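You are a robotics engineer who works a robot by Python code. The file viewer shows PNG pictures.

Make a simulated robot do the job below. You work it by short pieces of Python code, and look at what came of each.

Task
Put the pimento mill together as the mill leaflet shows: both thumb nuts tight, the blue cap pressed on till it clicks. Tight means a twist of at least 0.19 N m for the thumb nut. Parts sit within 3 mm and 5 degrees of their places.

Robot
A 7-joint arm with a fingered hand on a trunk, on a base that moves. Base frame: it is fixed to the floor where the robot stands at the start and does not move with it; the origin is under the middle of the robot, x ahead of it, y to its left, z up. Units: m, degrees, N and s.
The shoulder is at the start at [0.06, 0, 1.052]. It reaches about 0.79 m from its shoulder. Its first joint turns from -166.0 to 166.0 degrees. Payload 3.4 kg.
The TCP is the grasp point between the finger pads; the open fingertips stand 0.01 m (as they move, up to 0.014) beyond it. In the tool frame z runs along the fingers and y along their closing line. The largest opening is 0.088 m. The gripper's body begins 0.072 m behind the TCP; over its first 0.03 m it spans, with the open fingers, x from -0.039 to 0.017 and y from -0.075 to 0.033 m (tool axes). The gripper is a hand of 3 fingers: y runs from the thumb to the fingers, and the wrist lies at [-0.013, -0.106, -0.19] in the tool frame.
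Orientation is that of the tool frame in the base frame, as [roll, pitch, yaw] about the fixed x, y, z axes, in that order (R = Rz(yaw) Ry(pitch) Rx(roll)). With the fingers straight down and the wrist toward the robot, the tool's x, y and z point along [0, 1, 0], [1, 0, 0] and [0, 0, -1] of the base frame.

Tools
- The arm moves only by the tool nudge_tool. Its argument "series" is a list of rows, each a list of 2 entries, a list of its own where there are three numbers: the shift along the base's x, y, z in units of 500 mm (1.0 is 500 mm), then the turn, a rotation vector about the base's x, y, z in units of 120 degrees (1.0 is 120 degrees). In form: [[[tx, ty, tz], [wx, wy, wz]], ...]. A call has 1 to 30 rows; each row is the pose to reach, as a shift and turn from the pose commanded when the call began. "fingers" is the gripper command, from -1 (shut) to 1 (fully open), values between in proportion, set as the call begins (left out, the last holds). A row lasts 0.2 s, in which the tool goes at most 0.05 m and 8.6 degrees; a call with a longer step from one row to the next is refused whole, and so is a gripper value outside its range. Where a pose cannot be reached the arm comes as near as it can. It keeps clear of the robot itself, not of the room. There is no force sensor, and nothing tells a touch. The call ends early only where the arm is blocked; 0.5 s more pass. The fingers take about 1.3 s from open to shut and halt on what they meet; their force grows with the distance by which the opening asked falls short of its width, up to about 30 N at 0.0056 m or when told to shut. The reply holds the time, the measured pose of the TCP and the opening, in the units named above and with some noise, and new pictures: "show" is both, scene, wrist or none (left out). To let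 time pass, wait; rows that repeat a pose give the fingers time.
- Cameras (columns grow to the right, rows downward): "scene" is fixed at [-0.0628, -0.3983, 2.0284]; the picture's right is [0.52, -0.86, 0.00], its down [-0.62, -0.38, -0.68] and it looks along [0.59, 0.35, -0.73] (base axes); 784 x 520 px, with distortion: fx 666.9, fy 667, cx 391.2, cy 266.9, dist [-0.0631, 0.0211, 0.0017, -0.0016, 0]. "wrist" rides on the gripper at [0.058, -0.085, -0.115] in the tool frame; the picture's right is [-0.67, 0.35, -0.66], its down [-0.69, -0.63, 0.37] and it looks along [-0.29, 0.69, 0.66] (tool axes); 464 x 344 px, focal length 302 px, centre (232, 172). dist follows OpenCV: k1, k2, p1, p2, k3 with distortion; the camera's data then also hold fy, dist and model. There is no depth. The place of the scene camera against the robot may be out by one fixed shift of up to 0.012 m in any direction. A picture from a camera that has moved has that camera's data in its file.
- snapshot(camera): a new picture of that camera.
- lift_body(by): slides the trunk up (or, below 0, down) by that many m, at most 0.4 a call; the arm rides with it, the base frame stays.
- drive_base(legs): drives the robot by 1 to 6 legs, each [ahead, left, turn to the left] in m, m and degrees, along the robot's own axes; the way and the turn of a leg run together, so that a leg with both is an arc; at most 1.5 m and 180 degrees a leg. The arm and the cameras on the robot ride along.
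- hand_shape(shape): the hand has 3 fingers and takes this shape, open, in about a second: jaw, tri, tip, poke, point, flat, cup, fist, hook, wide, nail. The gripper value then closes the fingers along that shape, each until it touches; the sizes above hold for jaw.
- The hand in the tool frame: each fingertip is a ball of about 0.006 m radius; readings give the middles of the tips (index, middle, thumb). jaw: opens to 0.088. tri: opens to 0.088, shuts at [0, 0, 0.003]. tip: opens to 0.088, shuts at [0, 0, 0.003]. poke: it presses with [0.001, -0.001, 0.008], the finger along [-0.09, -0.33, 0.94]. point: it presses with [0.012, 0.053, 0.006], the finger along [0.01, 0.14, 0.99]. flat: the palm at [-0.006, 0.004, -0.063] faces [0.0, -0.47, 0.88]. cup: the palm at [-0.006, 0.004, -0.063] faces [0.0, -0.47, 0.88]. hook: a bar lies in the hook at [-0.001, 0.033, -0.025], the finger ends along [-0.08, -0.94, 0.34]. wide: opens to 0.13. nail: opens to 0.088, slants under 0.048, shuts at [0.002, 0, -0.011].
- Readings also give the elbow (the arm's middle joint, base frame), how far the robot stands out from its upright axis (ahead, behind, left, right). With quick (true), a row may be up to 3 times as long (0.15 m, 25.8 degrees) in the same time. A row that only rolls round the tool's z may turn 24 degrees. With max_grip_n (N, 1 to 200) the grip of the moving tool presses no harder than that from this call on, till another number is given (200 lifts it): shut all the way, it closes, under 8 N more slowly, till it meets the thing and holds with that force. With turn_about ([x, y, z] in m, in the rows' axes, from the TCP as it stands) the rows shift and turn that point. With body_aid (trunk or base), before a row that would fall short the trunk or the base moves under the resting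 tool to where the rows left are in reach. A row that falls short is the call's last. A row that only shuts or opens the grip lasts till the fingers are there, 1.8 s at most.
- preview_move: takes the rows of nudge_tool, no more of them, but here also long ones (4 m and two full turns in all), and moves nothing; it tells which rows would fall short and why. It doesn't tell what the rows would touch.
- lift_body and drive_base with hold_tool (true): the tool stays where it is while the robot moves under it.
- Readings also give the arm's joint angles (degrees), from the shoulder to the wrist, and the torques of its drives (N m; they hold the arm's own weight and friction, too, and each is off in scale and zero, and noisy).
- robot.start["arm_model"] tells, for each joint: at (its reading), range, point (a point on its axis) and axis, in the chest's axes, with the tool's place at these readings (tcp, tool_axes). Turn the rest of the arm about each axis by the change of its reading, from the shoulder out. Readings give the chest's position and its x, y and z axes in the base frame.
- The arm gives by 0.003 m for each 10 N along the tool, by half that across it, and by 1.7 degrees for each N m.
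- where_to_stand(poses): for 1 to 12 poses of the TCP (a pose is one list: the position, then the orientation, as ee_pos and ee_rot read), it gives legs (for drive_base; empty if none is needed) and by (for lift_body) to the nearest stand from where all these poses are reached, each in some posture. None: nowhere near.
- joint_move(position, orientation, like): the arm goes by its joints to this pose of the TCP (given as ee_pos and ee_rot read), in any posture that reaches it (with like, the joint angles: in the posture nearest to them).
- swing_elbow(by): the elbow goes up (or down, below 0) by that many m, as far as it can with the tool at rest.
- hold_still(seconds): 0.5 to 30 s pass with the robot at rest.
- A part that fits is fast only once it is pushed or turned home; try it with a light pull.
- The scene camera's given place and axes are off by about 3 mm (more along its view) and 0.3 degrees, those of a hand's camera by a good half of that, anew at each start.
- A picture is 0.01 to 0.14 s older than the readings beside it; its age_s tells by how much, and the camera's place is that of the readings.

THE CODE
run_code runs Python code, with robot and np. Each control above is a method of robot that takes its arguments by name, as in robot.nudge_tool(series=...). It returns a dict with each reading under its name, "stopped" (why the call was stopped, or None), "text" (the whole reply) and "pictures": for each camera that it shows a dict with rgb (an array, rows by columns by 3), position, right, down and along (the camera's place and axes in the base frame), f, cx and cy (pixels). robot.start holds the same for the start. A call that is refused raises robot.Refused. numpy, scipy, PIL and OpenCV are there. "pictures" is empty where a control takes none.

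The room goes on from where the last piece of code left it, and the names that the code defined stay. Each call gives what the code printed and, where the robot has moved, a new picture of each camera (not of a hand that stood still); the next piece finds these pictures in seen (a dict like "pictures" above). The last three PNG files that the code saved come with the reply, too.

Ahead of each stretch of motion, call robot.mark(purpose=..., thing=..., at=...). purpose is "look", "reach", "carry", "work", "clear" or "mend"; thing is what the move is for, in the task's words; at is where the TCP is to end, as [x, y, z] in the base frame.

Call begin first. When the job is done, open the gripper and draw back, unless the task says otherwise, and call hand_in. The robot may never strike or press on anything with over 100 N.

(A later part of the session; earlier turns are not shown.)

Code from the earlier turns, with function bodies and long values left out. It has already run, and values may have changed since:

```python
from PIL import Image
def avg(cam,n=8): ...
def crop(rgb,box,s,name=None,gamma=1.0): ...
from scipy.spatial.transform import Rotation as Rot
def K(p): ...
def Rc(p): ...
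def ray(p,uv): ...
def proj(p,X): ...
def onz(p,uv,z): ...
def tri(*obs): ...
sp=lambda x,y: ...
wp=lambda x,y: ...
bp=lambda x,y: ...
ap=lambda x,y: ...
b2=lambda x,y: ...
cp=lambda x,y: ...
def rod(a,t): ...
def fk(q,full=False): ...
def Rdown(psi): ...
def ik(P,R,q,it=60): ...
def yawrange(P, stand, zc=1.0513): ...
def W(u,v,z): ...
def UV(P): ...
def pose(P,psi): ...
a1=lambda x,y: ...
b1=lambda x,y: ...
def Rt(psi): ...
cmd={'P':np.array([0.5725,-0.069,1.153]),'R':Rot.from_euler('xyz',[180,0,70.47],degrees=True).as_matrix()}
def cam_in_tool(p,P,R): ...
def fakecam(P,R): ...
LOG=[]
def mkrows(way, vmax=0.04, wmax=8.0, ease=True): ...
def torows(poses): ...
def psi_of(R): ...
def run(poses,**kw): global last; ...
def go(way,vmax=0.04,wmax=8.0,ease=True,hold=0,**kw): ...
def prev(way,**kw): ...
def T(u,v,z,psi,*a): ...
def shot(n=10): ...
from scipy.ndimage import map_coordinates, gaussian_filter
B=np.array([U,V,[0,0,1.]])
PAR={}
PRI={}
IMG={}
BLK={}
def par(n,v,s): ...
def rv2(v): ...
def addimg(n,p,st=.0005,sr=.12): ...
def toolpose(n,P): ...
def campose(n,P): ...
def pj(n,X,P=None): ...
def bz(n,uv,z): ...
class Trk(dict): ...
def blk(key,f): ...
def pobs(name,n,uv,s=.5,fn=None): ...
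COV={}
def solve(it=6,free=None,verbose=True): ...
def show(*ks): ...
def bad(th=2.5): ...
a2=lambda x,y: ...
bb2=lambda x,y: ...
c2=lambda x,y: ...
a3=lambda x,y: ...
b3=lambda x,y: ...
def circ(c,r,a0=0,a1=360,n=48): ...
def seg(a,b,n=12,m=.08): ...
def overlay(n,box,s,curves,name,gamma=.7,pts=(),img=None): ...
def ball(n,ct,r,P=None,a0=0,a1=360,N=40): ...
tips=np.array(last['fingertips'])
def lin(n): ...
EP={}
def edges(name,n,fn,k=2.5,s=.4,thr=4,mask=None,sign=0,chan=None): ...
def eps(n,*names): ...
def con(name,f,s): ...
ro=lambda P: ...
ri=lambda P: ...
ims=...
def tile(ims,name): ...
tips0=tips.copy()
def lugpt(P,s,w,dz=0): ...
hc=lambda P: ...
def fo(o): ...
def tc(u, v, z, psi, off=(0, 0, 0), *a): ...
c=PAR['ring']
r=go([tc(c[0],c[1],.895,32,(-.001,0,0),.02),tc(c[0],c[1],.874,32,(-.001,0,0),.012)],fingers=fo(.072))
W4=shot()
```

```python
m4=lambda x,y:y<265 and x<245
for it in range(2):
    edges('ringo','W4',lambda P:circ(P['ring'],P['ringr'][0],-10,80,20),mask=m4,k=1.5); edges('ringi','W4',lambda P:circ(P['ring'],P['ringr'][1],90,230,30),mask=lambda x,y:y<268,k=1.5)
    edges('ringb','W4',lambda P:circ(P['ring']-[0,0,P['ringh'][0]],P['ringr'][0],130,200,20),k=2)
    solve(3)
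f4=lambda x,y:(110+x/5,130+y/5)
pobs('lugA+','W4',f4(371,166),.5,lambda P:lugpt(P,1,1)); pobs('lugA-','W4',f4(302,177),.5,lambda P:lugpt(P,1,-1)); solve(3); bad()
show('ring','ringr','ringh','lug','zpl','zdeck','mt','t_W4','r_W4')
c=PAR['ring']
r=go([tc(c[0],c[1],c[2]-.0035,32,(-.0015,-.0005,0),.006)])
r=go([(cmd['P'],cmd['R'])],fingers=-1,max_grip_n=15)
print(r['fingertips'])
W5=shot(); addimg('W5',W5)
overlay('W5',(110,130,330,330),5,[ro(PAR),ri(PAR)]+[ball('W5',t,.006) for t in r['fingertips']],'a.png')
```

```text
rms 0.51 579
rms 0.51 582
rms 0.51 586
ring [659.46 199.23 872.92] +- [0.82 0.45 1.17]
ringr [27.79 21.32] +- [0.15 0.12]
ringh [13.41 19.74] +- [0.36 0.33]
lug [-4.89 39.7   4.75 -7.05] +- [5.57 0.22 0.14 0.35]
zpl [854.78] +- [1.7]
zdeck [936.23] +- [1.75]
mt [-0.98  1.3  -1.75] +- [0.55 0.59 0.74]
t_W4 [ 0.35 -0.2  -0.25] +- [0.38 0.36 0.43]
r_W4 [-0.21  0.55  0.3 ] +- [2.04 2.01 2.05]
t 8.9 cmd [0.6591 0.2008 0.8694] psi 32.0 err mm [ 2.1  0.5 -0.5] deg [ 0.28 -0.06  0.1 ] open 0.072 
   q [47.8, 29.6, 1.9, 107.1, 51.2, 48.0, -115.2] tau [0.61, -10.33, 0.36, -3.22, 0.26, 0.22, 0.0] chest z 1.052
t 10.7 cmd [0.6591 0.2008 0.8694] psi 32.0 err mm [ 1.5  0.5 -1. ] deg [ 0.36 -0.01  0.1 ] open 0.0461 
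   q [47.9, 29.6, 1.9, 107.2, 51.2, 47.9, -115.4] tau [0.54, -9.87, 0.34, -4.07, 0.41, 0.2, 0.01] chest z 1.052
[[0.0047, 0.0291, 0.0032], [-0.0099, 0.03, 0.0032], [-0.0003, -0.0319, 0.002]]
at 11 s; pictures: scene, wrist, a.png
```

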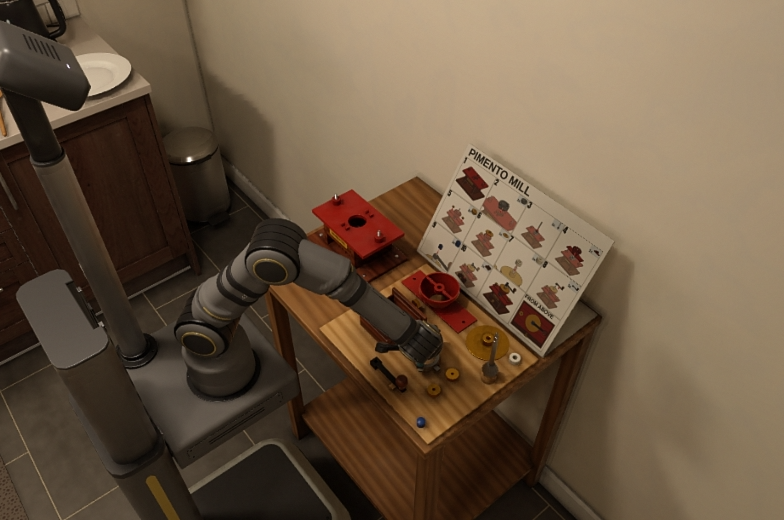

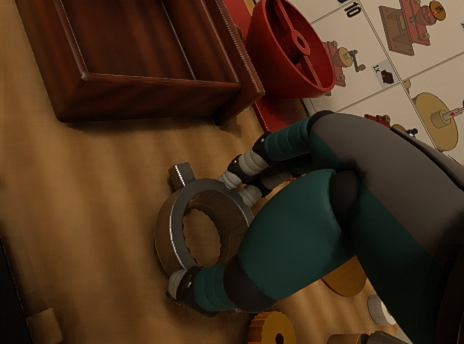

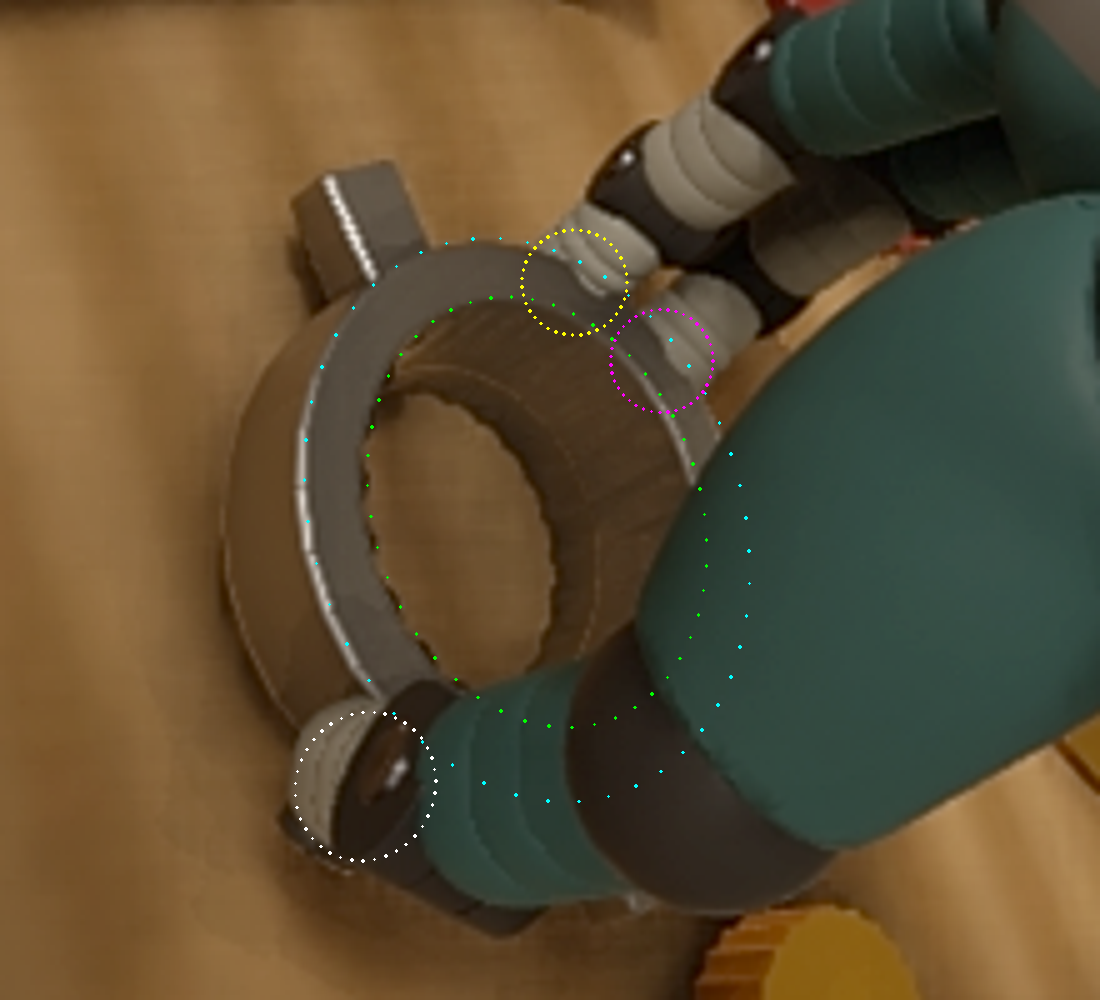

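```python
def tv(c,key):
    p=fakecam(*T(*c)); print(c,{k:tuple(proj(p,W(*v)).round().astype(int).tolist()) for k,v in key.items()})
mk=dict(hole=(.76,.569,.936),sR=(.76,.484,.966),sL=(.76,.654,.966),FR=(.696,.465,.936),FL=(.696,.672,.936),BR=(.823,.465,.936),BL=(.823,.672,.936))
for c in [(.70,.42,1.03,0),(.70,.47,1.03,0),(.72,.5,1.02,-20),(.72,.52,1.02,-35),(.76,.569,1.02,-58),(.76,.569,.975,-58)]: tv(c,mk)
prev([T(.66,.2,.92,32),T(.68,.36,1.02,10),T(.70,.47,1.03,0),T(.76,.569,1.0,-58),T(.76,.569,.946,-58)])
```

```text
(0.7, 0.42, 1.03, 0) {'hole': (22, 62), 'sR': (133, 130), 'sL': (-100, -91), 'FR': (79, 224), 'FL': (-289, -62), 'BR': (173, 124), 'BL': (-28, -78)}
(0.7, 0.47, 1.03, 0) {'hole': (80, 115), 'sR': (183, 177), 'sL': (-19, -14), 'FR': (137, 270), 'FL': (-174, 27), 'BR': (209, 160), 'BL': (30, -20)}
(0.72, 0.5, 1.02, -20) {'hole': (61, 166), 'sR': (195, 202), 'sL': (-122, 55), 'FR': (177, 306), 'FL': (-316, 187), 'BR': (204, 160), 'BL': (-77, 1)}
(0.72, 0.52, 1.02, -35) {'hole': (70, 192), 'sR': (206, 197), 'sL': (-142, 133), 'FR': (208, 291), 'FL': (-286, 323), 'BR': (199, 147), 'BL': (-137, 43)}
(0.76, 0.569, 1.02, -58) {'hole': (141, 258), 'sR': (247, 212), 'sL': (-6, 324), 'FR': (265, 281), 'FL': (-25, 505), 'BR': (213, 155), 'BL': (-102, 213)}
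(0.76, 0.569, 0.975, -58) {'hole': (176, 244), 'sR': (290, 195), 'sL': (14, 319), 'FR': (305, 274), 'FL': (-11, 558), 'BR': (244, 134), 'BL': (-111, 179)}
every row is in reach
fingertips at the last pose, as now bent (base frame): [[0.918, 0.255, 0.943], [0.903, 0.251, 0.943], [0.9, 0.314, 0.944]]
at 11 s; pictures: scene, wrist
```

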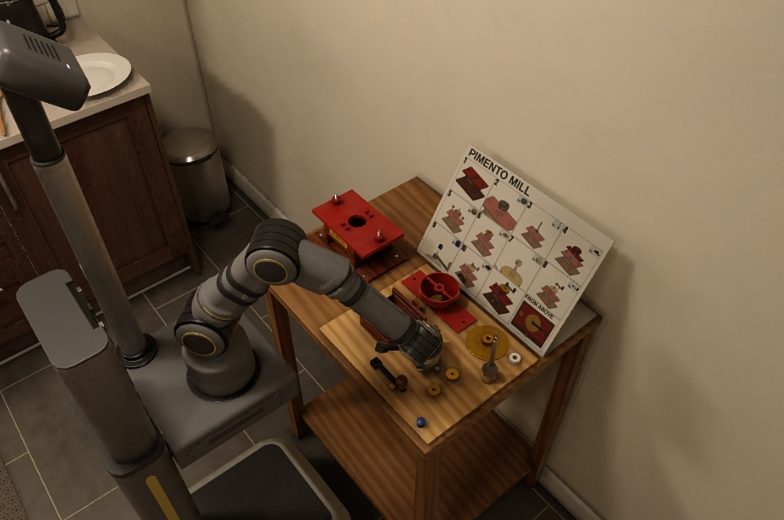

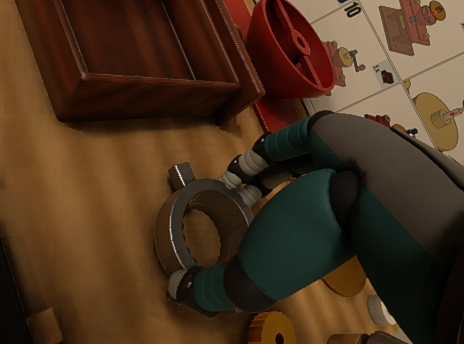

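```python
robot.mark(purpose='carry',thing='grinding ring',at=W(.76,.569,.946).tolist())
r=go([T(.659,.2008,.91,32,.025),T(.668,.27,.985,25),T(.685,.38,1.025,14),T(.705,.5,1.03,2)])
W6=shot(); addimg('W6',W6)
print(r['fingertips'])
overlay('W6',(0,0,250,310),4.4,[circ([.76,.569,.936],.0215),[PAR[k] for k in('dBR','dFR','dBL','studR')]],'a.png')
```

```text
t 14.4 cmd [0.705 0.5   1.03 ] psi 2.0 err mm [ 0.1 -1.1  0.1] deg [ 0.11 -0.4   0.1 ] open 0.0459 
   q [32.7, -8.6, 41.9, 120.4, 1.0, 29.0, 8.2] tau [-0.39, -4.38, -0.81, -5.33, 0.1, -0.75, 0.03] chest z 1.052
[[0.0047, 0.0291, 0.0032], [-0.0099, 0.03, 0.0032], [-0.0003, -0.0319, 0.002]]
at 14 s; pictures: scene, wrist, a.png
```

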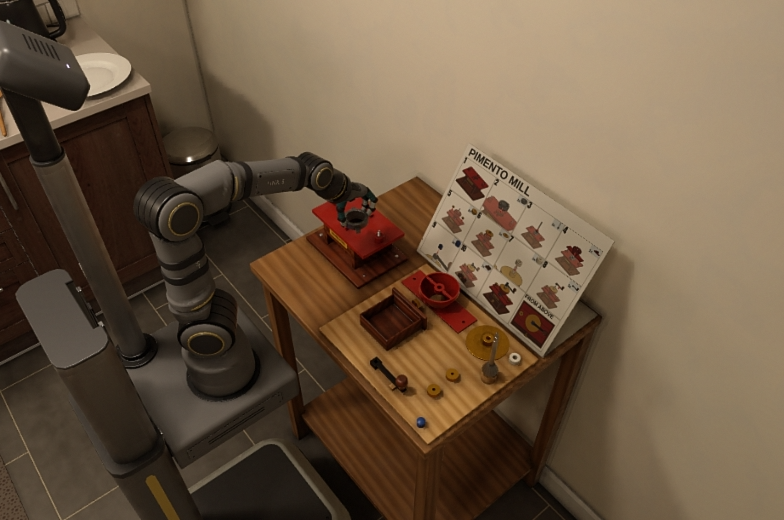

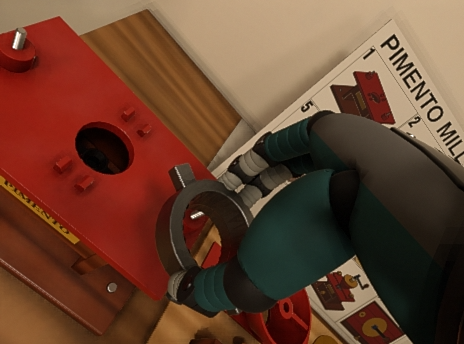

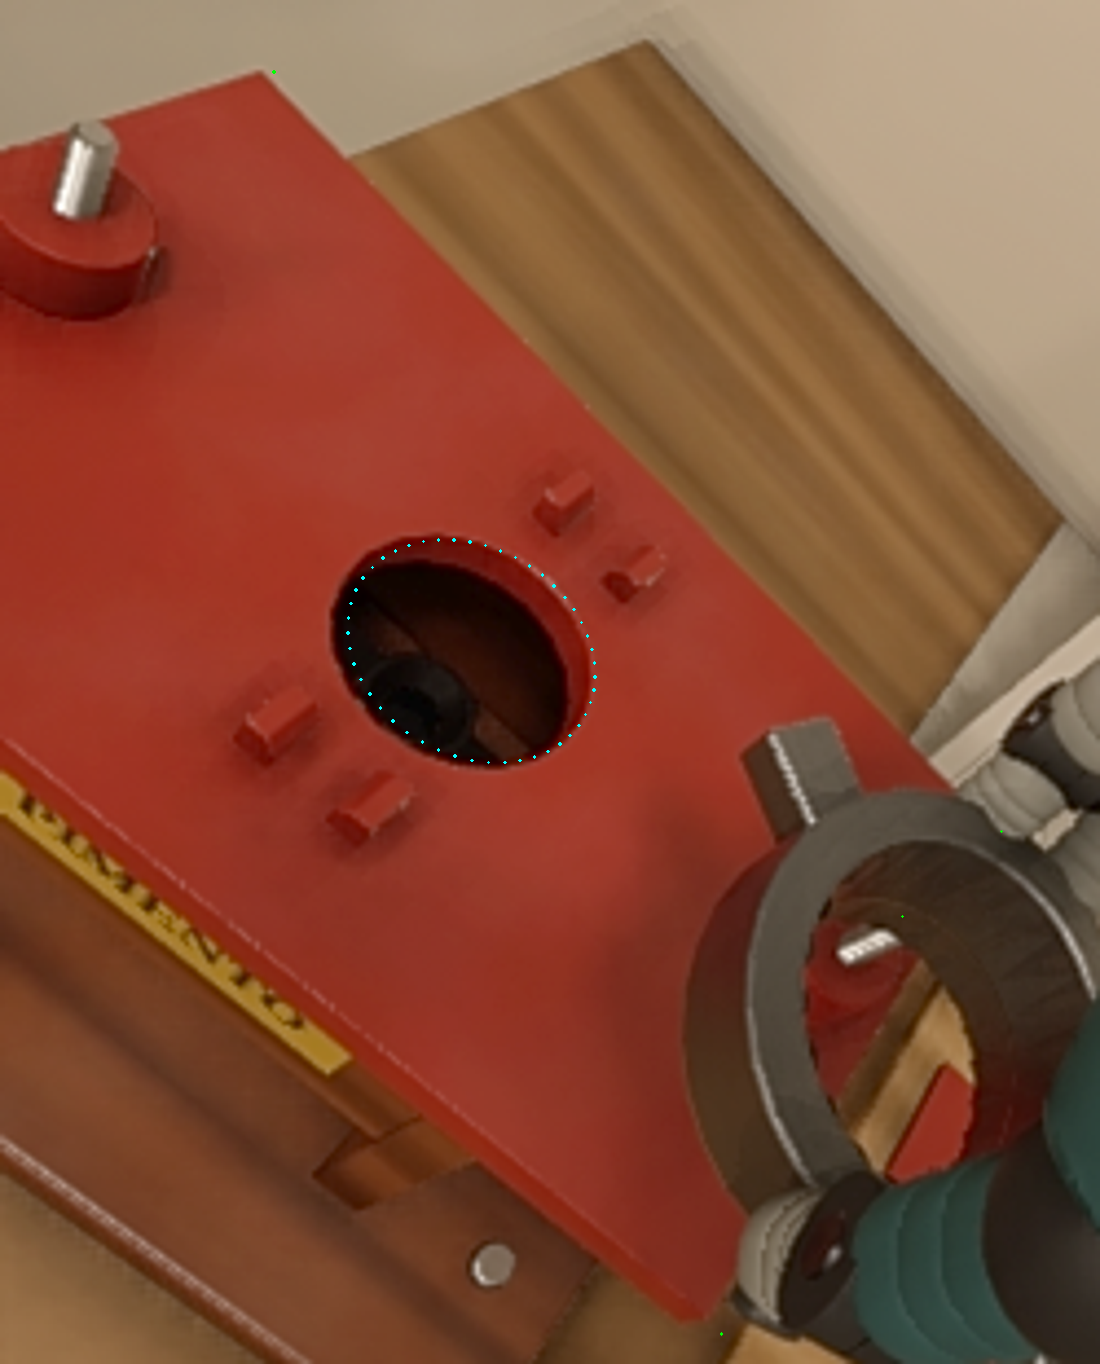

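```python
f6=lambda x,y:(x/4.4,y/4.4)
par('mill',[.759,.569,0],[.01,.01,.05]); par('md',[.064,.104,.0225],.005)  # deck half depth, half width, hole r
par('stud',[.085,.013,.0125,.029,.0033],[.003,.003,.003,.004,.001]) # offset, boss h, boss r, stud top, stud r
def M(P,a,b,z=0):
    u,v,t=P['mill']; return np.array([u+a*np.cos(t)-b*np.sin(t),v+a*np.sin(t)+b*np.cos(t),P['zdeck'][0]+z])
def dk(P,a,b,z=0): return M(P,a*P['md'][0],b*P['md'][1],z)
def holec(P,a0=0,a1=360,n=48): return circ(M(P,0,0),P['md'][2],a0,a1,n)
pobs('scFR','W6',f6(493,1265),.7)
con('dBR',lambda P:P['dBR']-dk(P,1,-1),.0005); con('dFR',lambda P:P['dFR']-dk(P,-1,-1),.0007); con('dBL',lambda P:P['dBL']-dk(P,1,1),.0005)
pobs('dBL','W6',f6(263,69),.5)
con('studR',lambda P:P['studR']-M(P,0,-P['stud'][0],P['stud'][3]),.0007)
pobs('sLtop','W6',f6(95,136),.5,lambda P:M(P,0,P['stud'][0],P['stud'][3])); pobs('sLtop','S0',bp(366,173),.5,lambda P:M(P,0,P['stud'][0],P['stud'][3]))
pobs('sLb','W6',f6(78,205),.7,lambda P:M(P,0,P['stud'][0],P['stud'][1])); pobs('sRb','W2',a2(661,521),.7,lambda P:M(P,0,-P['stud'][0],P['stud'][1]))
pobs('holec','W6',f6(466,648),2,lambda P:M(P,0,0))
solve(4)
def milledges(n,k,mask=None,which='hFBLR',s=.4):
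    if 'h' in which: edges('mhole',n,holec,k=k,mask=mask,s=s)
    if 'B' in which: edges('mB',n,lambda P:seg(dk(P,1,-1),dk(P,1,1),24),k=k,mask=mask,s=s)
    if 'L' in which: edges('mL',n,lambda P:seg(dk(P,-1,1),dk(P,1,1),16),k=k,mask=mask,s=s)
    if 'F' in which: edges('mF',n,lambda P:seg(dk(P,-1,-1),dk(P,-1,1),24),k=k,mask=mask,s=s)
    if 'R' in which: edges('mR',n,lambda P:seg(dk(P,-1,-1),dk(P,1,-1),16),k=k,mask=mask,s=s)
for k in(3,1.5,1.2):
    milledges('W6',k,lambda x,y:x<205 and y<178,'hBL'); milledges('W2',min(k,1.5),None,'hB'); milledges('S0',1,None,'hBL',.3)
    edges('bossL','W6',lambda P:circ(M(P,0,P['stud'][0],P['stud'][1]),P['stud'][2],170,330,20),k=k,thr=2)
    edges('bossLb','W6',lambda P:circ(M(P,0,P['stud'][0],0),P['stud'][2],140,220,12),k=k,thr=2)
    solve(3)
BLK.pop(('holec','W6')); solve(2)
bad(); show('mill','zdeck','md','stud','mt','mr','t_W6','r_W6','zpl')
def millcurves(P=PAR):
    cs=[holec(P),np.vstack([seg(dk(P,*a),dk(P,*b),30,0) for a,b in[((1,1),(1,-1)),((1,-1),(-1,-1)),((-1,-1),(-1,1)),((-1,1),(1,1))]])]
    s=P['stud']; cs.append(np.vstack([circ(M(P,0,g*s[0],z),r,n=n) for g in(1,-1) for z,r,n in((0,s[2],20),(s[1],s[2],20),(s[3],s[4],10))])); return cs
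overlay('W6',(0,0,250,310),4.4,millcurves(),'a.png',pts=eps('W6'))
overlay('W2',(130,0,290,130),8,millcurves(),'b.png',pts=eps('W2','m'))
```

```text
rms 0.51 612
rms 0.48 868
rms 0.48 871
rms 0.49 869
rms 0.49 867
mill [759.14 569.9    2.3 ] +- [0.81 0.67 3.03]
zdeck [935.64] +- [0.9]
md [ 61.26 103.33  22.12] +- [0.24 0.36 0.11]
stud [84.75 13.75 10.7  29.73  3.3 ] +- [0.34 0.25 0.18 0.47 1.  ]
mt [-1.3   1.32 -1.51] +- [0.52 0.56 0.73]
mr [ 0.27  1.24 -0.43] +- [1.86 1.74 1.88]
t_W6 [ 0.27 -0.16  0.09] +- [0.46 0.48 0.45]
r_W6 [ 0.18 -1.03 -0.57] +- [1.84 1.89 1.81]
zpl [854.23] +- [1.42]
at 14 s; pictures: a.png, b.png
```

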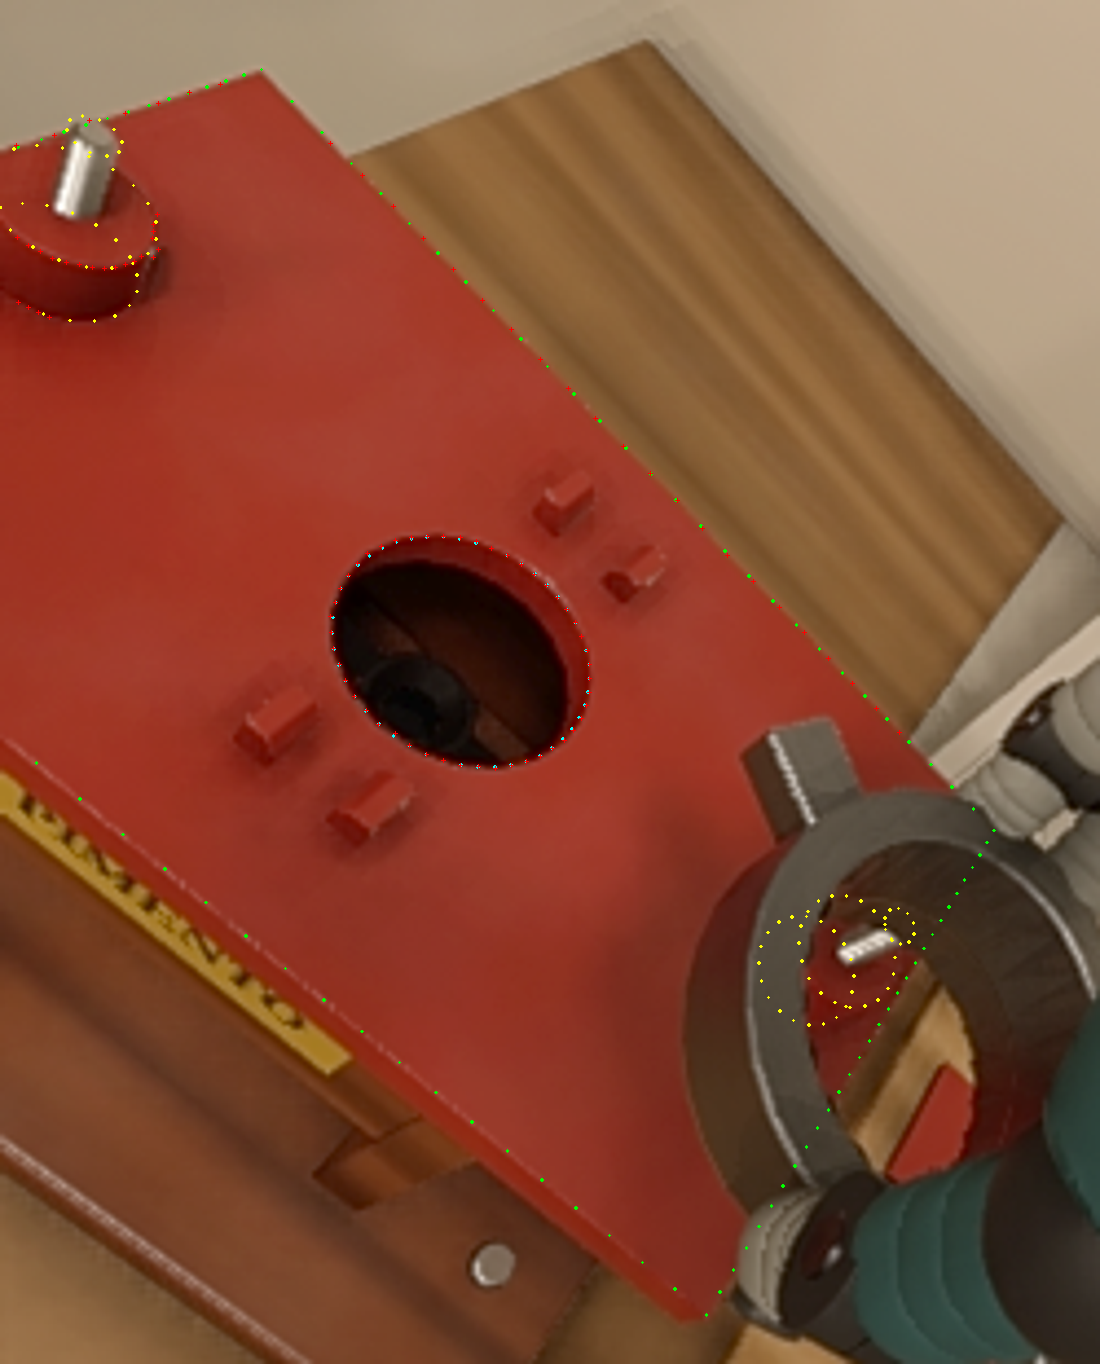

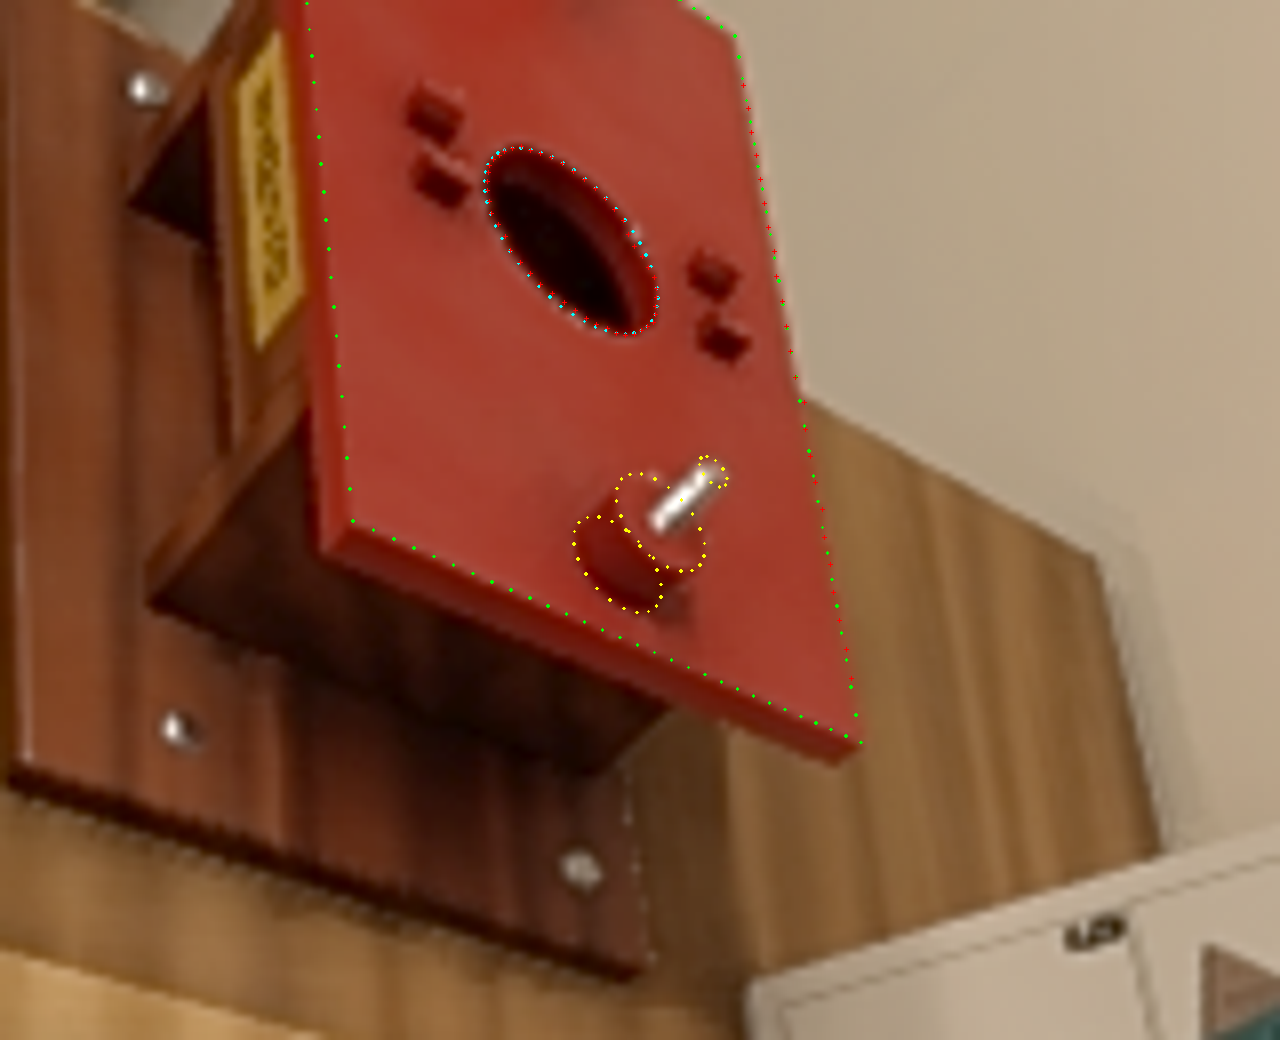

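```python
HELD={}
def grab(name,c,yaw=0,sp_=(.002,.002,.0007),sr_=(1.5,1.5,3)):
    # object frame (origin c, yaw in table frame) as gripped at the present commanded pose
    t,R=B@cmd['P'],B@cmd['R']; HELD[name]=R.T@Rot.from_euler('z',yaw).as_matrix()
    par(name+'_t',R.T@(np.array(c)-t),sp_); par(name+'_r',[0,0,0],np.radians(sr_))
def held(name,n,P,X):
    t,R=toolpose(n,P); Ro=rv2(P[name+'_r'])@HELD[name]
    return t+(P[name+'_t']+np.atleast_2d(X)@Ro.T)@R.T
def place(name,pos,yaw,level=True):
    # tool pose (base frame) that puts the held thing's frame at pos (table) with this yaw (deg)
    rv=PAR[name+'_r'].copy()
    if not level: rv[:2]=0
    Ro=rv2(rv)@HELD[name]; R=Rot.from_euler('z',yaw,degrees=True).as_matrix()@Ro.T
    return (B.T@(np.array(pos)-R@PAR[name+'_t']),B.T@R)
sv=dict(cmd); cmd['P'],cmd['R']=W5['cmd']; grab('hring',PAR['ring'],PAR['lug'][0]); cmd.update(sv)
Z=np.zeros(3)
def hlug(P,s,w,dz=0): a,L,h,d=P['lug']; return np.array([w*h,s*L,d+dz])
def ringedges(n,k):
    edges('hro',n,lambda P:held('hring',n,P,circ(Z,P['ringr'][0],55,78,6)),k=k)
    edges('hri',n,lambda P:held('hring',n,P,circ(Z,P['ringr'][1],50,200,30)),k=k,mask=lambda x,y:y<260)
    edges('hrb',n,lambda P:held('hring',n,P,circ([0,0,-P['ringh'][0]],P['ringr'][0],115,185,20)),k=k)
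    edges('hlg',n,lambda P:held('hring',n,P,seg(hlug(P,1,1),hlug(P,1,1)*[1,.8,1],6)),k=k)
    edges('hle',n,lambda P:held('hring',n,P,seg(hlug(P,1,1),hlug(P,1,-1),6,.15)),k=k)
for k in(3,1.5,1.2):
    ringedges('W6',k); solve(3,free=['hring_t','hring_r'])
show('hring_t'); print(np.degrees(PAR['hring_r']),np.degrees(COV['hring_r']), PRI['hring_t'][0]*1000)
def ringcurves(n,P=PAR): return [held('hring',n,P,x) for x in(circ(Z,P['ringr'][0]),circ(Z,P['ringr'][1]),circ([0,0,-P['ringh'][0]],P['ringr'][0]),[hlug(P,s,w,dz) for s in(1,-1) for w in(1,-1) for dz in(0,-.006)])]
overlay('W6',(140,150,280,310),7,ringcurves('W6'),'a.png',pts=eps('W6','h'))
for lv in(True,False):
    p=place('hring',M(PAR,0,0,.0137),-90+np.degrees(PAR['mill'][2]),lv); print(UV(p[0]),psi_of(p[1]),p[1][:,2])
```

```text
rms 0.7 68
rms 0.62 67
rms 0.55 67
hring_t [-2.01 -0.6  -2.34] +- [0.15 0.35 0.55]
[ 0.2392  0.536  -0.2177] [0.4249 0.4781 0.3772] [-1.3784 -0.3312 -3.3172]
[0.7612 0.5704 0.947 ] -57.97169273404535 [-0.0082 -0.0061 -0.9999]
[0.7612 0.5705 0.947 ] -57.972813636169704 [ 0. -0. -1.]
at 14 s; pictures: a.png
```

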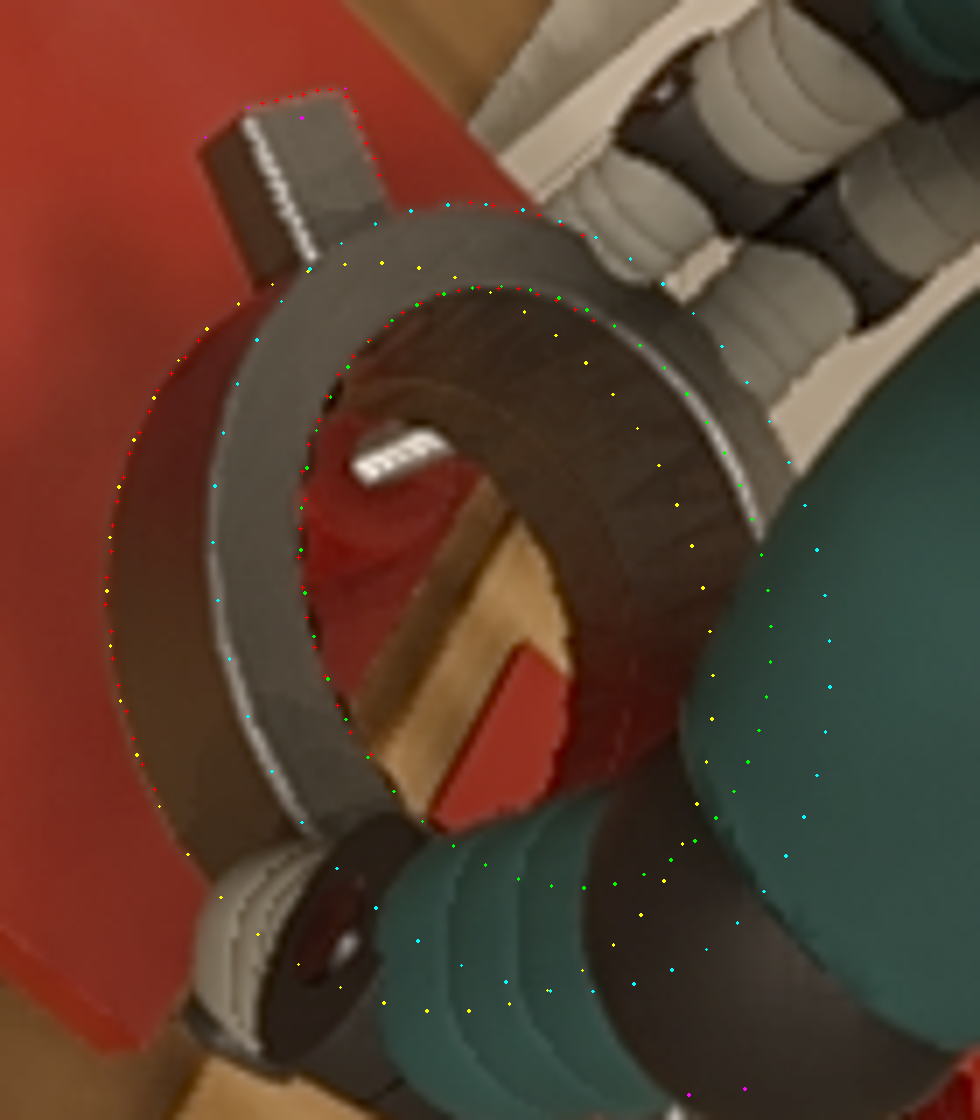

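```python
yw=-90+np.degrees(PAR['mill'][2])
p1=place('hring',M(PAR,-.008,-.01,.07),yw+10,False); p2=place('hring',M(PAR,0,0,.0137+.016),yw,False)
r=go([p1,p2+(.025,)])
W7=shot(); addimg('W7',W7)
overlay('W7',(0,80,330,344),4,millcurves()+ringcurves('W7'),'a.png')
```

```text
t 17.0 cmd [0.7612 0.5705 0.963 ] psi -58.0 err mm [ 1.3 -1.4 -0.6] deg [-0.03 -0.14 -0.03] open 0.0459 
   q [3.5, 39.9, 49.0, 85.6, -66.5, 83.5, 117.0] tau [0.36, -11.63, 3.26, -4.01, -0.49, 0.13, 0.04] chest z 1.0516
at 17 s; pictures: scene, wrist, a.png
```

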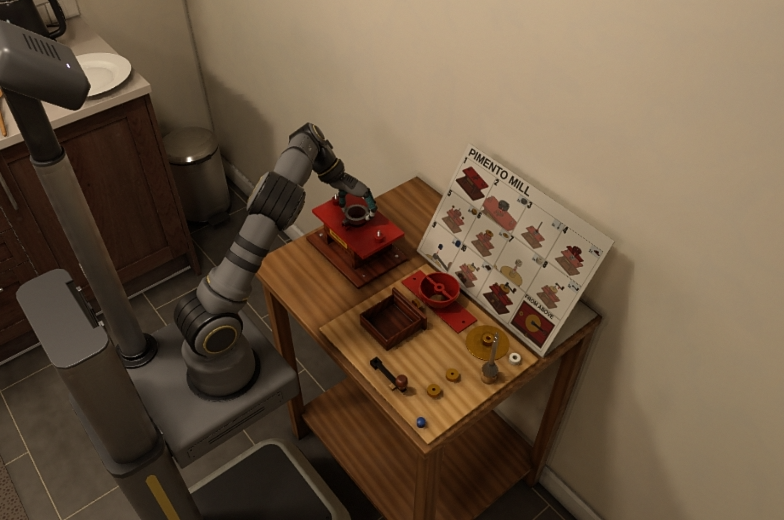

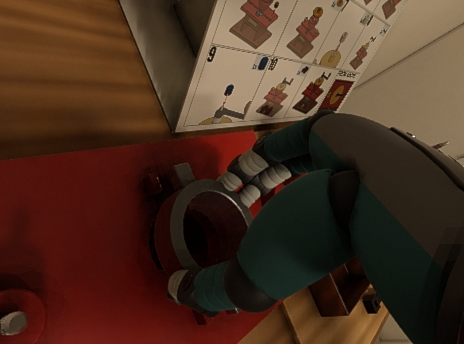

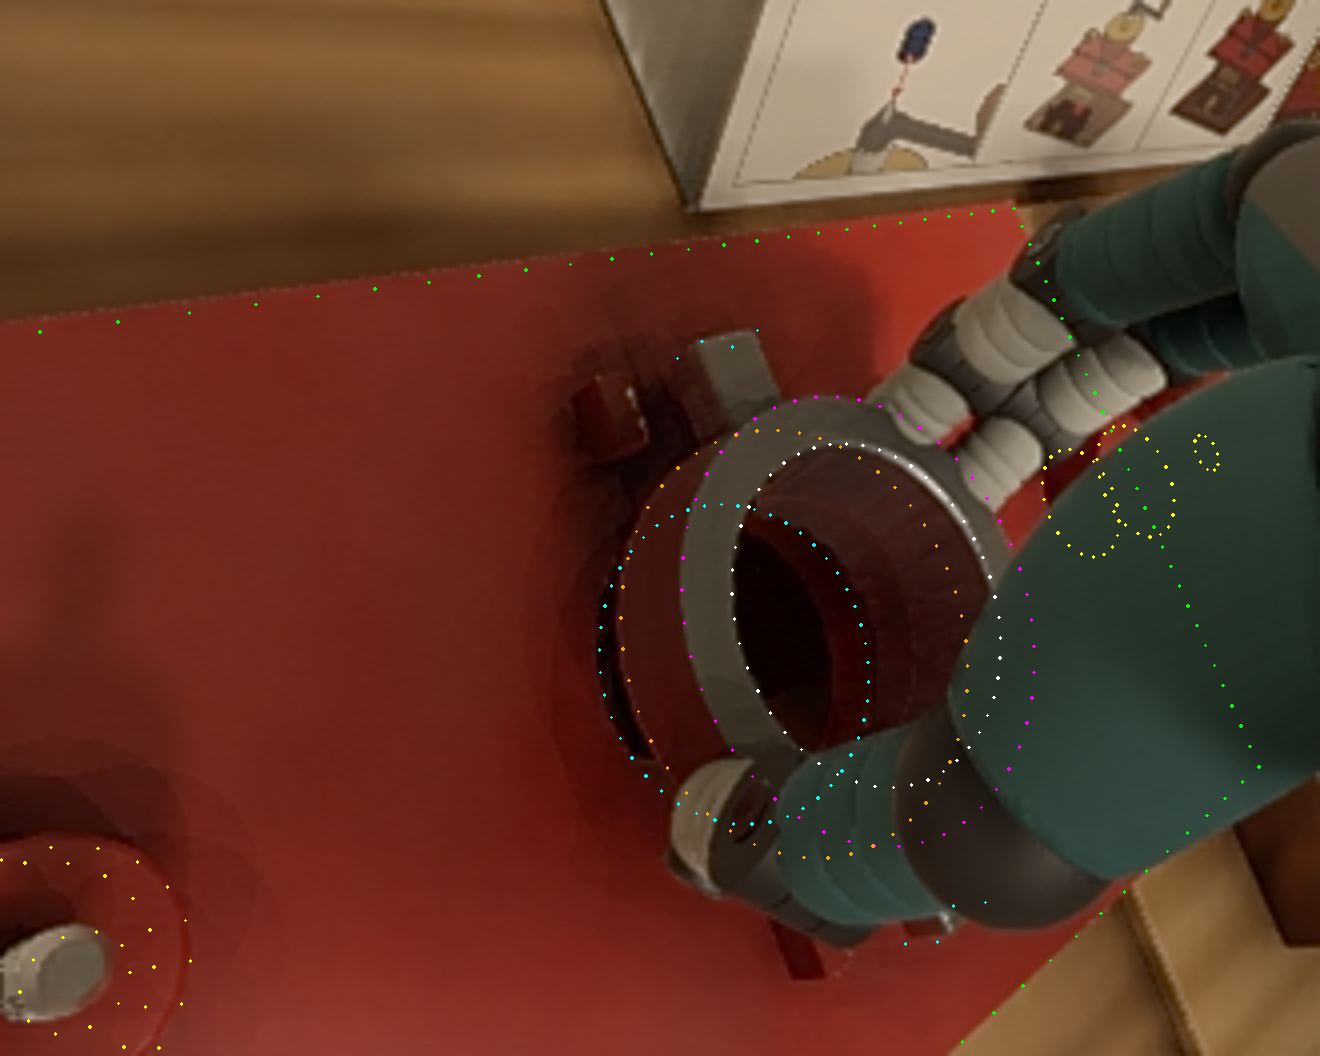

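```python
f7=lambda x,y:(x/4,80+y/4)
pobs('sLtop','W7',f7(70,975),.5,lambda P:M(P,0,P['stud'][0],P['stud'][3]))
solve(3)
for k in(3,1.5,1.2):
    milledges('W7',k,lambda x,y:x<250,'B'); milledges('W7',k,lambda x,y:y>305,'F'); milledges('W7',k,lambda x,y:x<160 and 228<y<268,'h')
    edges('bossL','W7',lambda P:circ(M(P,0,P['stud'][0],P['stud'][1]),P['stud'][2],-110,30,20),k=k,thr=1.5)
    ringedges('W7',1.2); BLK.pop(('hrb','W7'),None)
    solve(3)
bad(); show('mill','zdeck','md','stud','mt','mr','t_W7','r_W7','t_W6','r_W6','zpl','hring_t')
overlay('W7',(0,80,330,344),4,millcurves()+ringcurves('W7'),'a.png',pts=eps('W7'),gamma=.55)
print('ring now',held('hring','W7',PAR,Z), 'hole',M(PAR,0,0))
for e in LOG: print((UV(np.array(e['r']['ee_pos'])-e['P'])*1000).round(1))
```

```text
rms 0.48 936
rms 0.53 1032
rms 0.52 1033
rms 0.52 1032
  bad ('sLtop', 'W7') [-3.  -2.2]
mill [759.88 570.06   0.13] +- [0.47 0.49 2.3 ]
zdeck [936.03] +- [0.67]
md [ 61.55 103.53  22.17] +- [0.19 0.3  0.1 ]
stud [84.82 13.75 10.76 29.94  3.3 ] +- [0.24 0.22 0.1  0.43 1.  ]
mt [-1.51  1.45 -1.38] +- [0.48 0.49 0.64]
mr [-0.35  0.74 -2.1 ] +- [1.63 1.49 1.65]
t_W7 [-0.27 -0.15 -0.5 ] +- [0.42 0.42 0.4 ]
r_W7 [0.22 0.2  0.19] +- [1.92 1.88 1.67]
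t_W6 [0.43 0.01 0.44] +- [0.39 0.37 0.41]
r_W6 [ 0.72 -2.28 -0.66] +- [1.75 1.79 1.63]
zpl [854.4] +- [1.31]
hring_t [-1.79 -1.02 -2.89] +- [0.37 0.52 0.61]
ring now [[0.7588 0.5702 0.9654]] hole [0.7599 0.5701 0.936 ]
[-0.9  1.6  0.5]
[-0.4  0.7 -2.4]
[-0.2  0.3 -0.9]
[ 2.1  0.5 -0.5]
[ 1.5  0.5 -1. ]
[ 0.1 -1.1  0.1]
[ 1.3 -1.4 -0.6]
at 17 s; pictures: a.png
```

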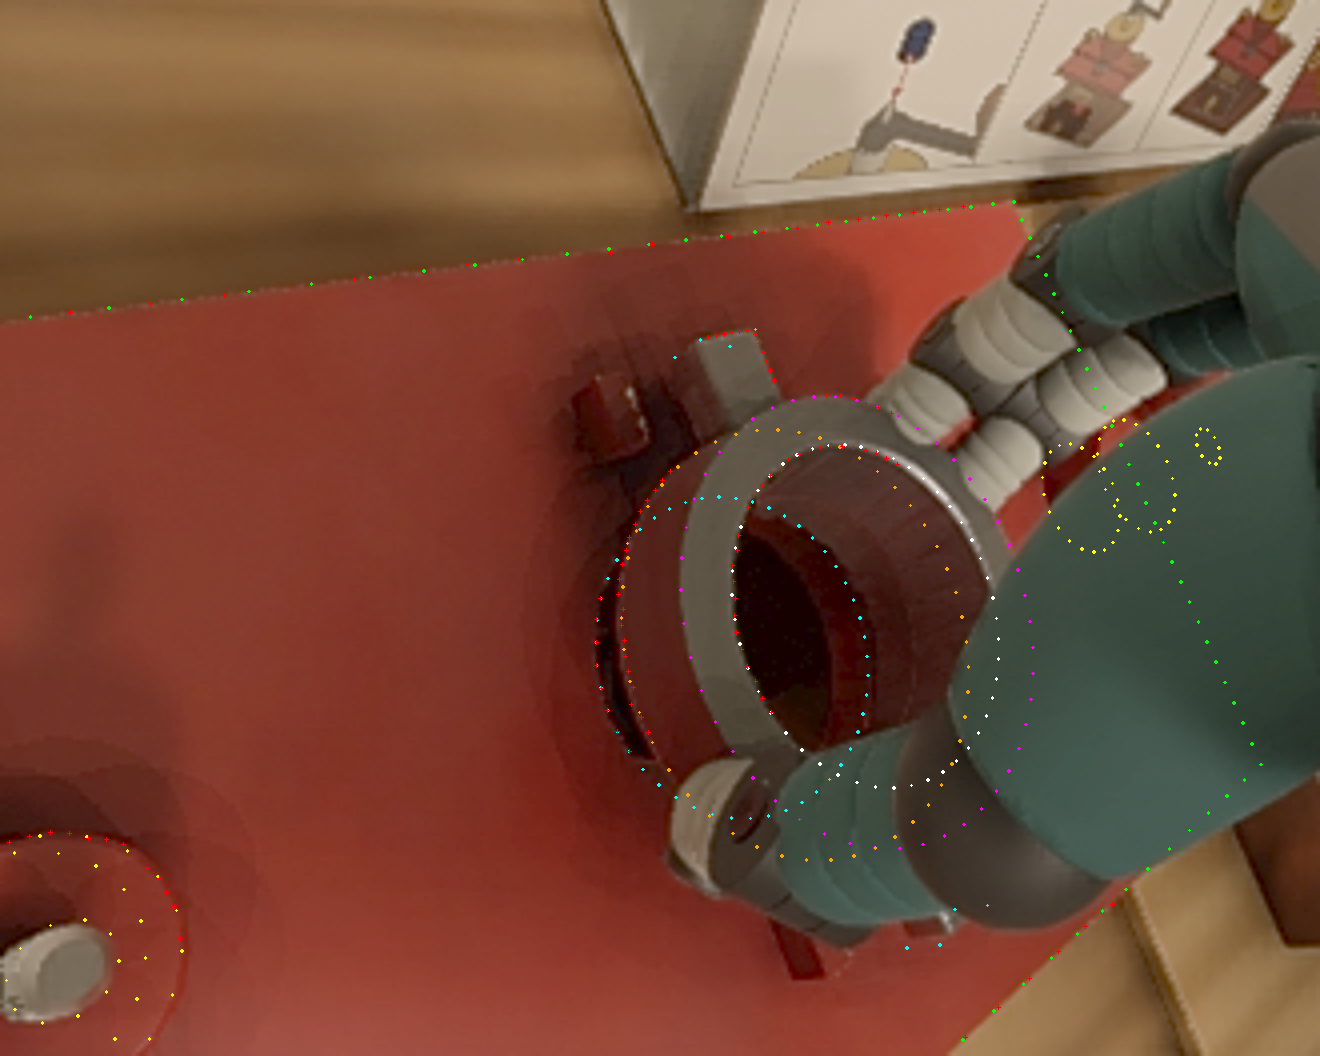

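```python
def shift(du=0,dv=0,dz=0,dpsi=0,*a): return (cmd['P']+W(du,dv,dz),Rot.from_euler('z',dpsi,degrees=True).as_matrix()@cmd['R'])+a
r=go([shift(.0011,0,-.005,0,.005),shift(.0011,0,-.0157,0,.004)],ease=False)
W8=shot(); addimg('W8',W8)
for k in(2,1.2):
    milledges('W8',k,lambda x,y:x<250,'B'); milledges('W8',k,lambda x,y:y>305,'F')
    edges('bossL','W8',lambda P:circ(M(P,0,P['stud'][0],P['stud'][1]),P['stud'][2],-110,30,20),k=k,thr=1.5)
    solve(2,free=['t_W8','r_W8'])
show('t_W8','r_W8'); print('ring now',held('hring','W8',PAR,Z),r['fingertips'])
overlay('W8',(60,100,300,344),5,millcurves()+ringcurves('W8'),'a.png',gamma=.55)
```

```text
t 18.2 cmd [0.7623 0.5705 0.9473] psi -58.0 err mm [0.6 0.2 4.7] deg [ 0.35 -0.37 -0.03] open 0.0462 
   q [3.1, 40.9, 48.2, 85.9, -67.0, 82.2, 118.0] tau [0.22, -6.39, 1.96, -1.4, 0.27, -0.39, -0.05] chest z 1.052
rms 1.49 27
rms 0.92 16
t_W8 [ 0.18 -0.32  0.46] +- [0.15 0.1  0.39]
r_W8 [-0.47 -0.96  2.45] +- [2.07 2.03 1.68]
ring now [[0.7604 0.57   0.9506]] [[0.0047, 0.0291, 0.0032], [-0.0086, 0.0296, 0.0036], [0.0, -0.0309, 0.0022]]
at 18 s; pictures: scene, wrist, a.png
```

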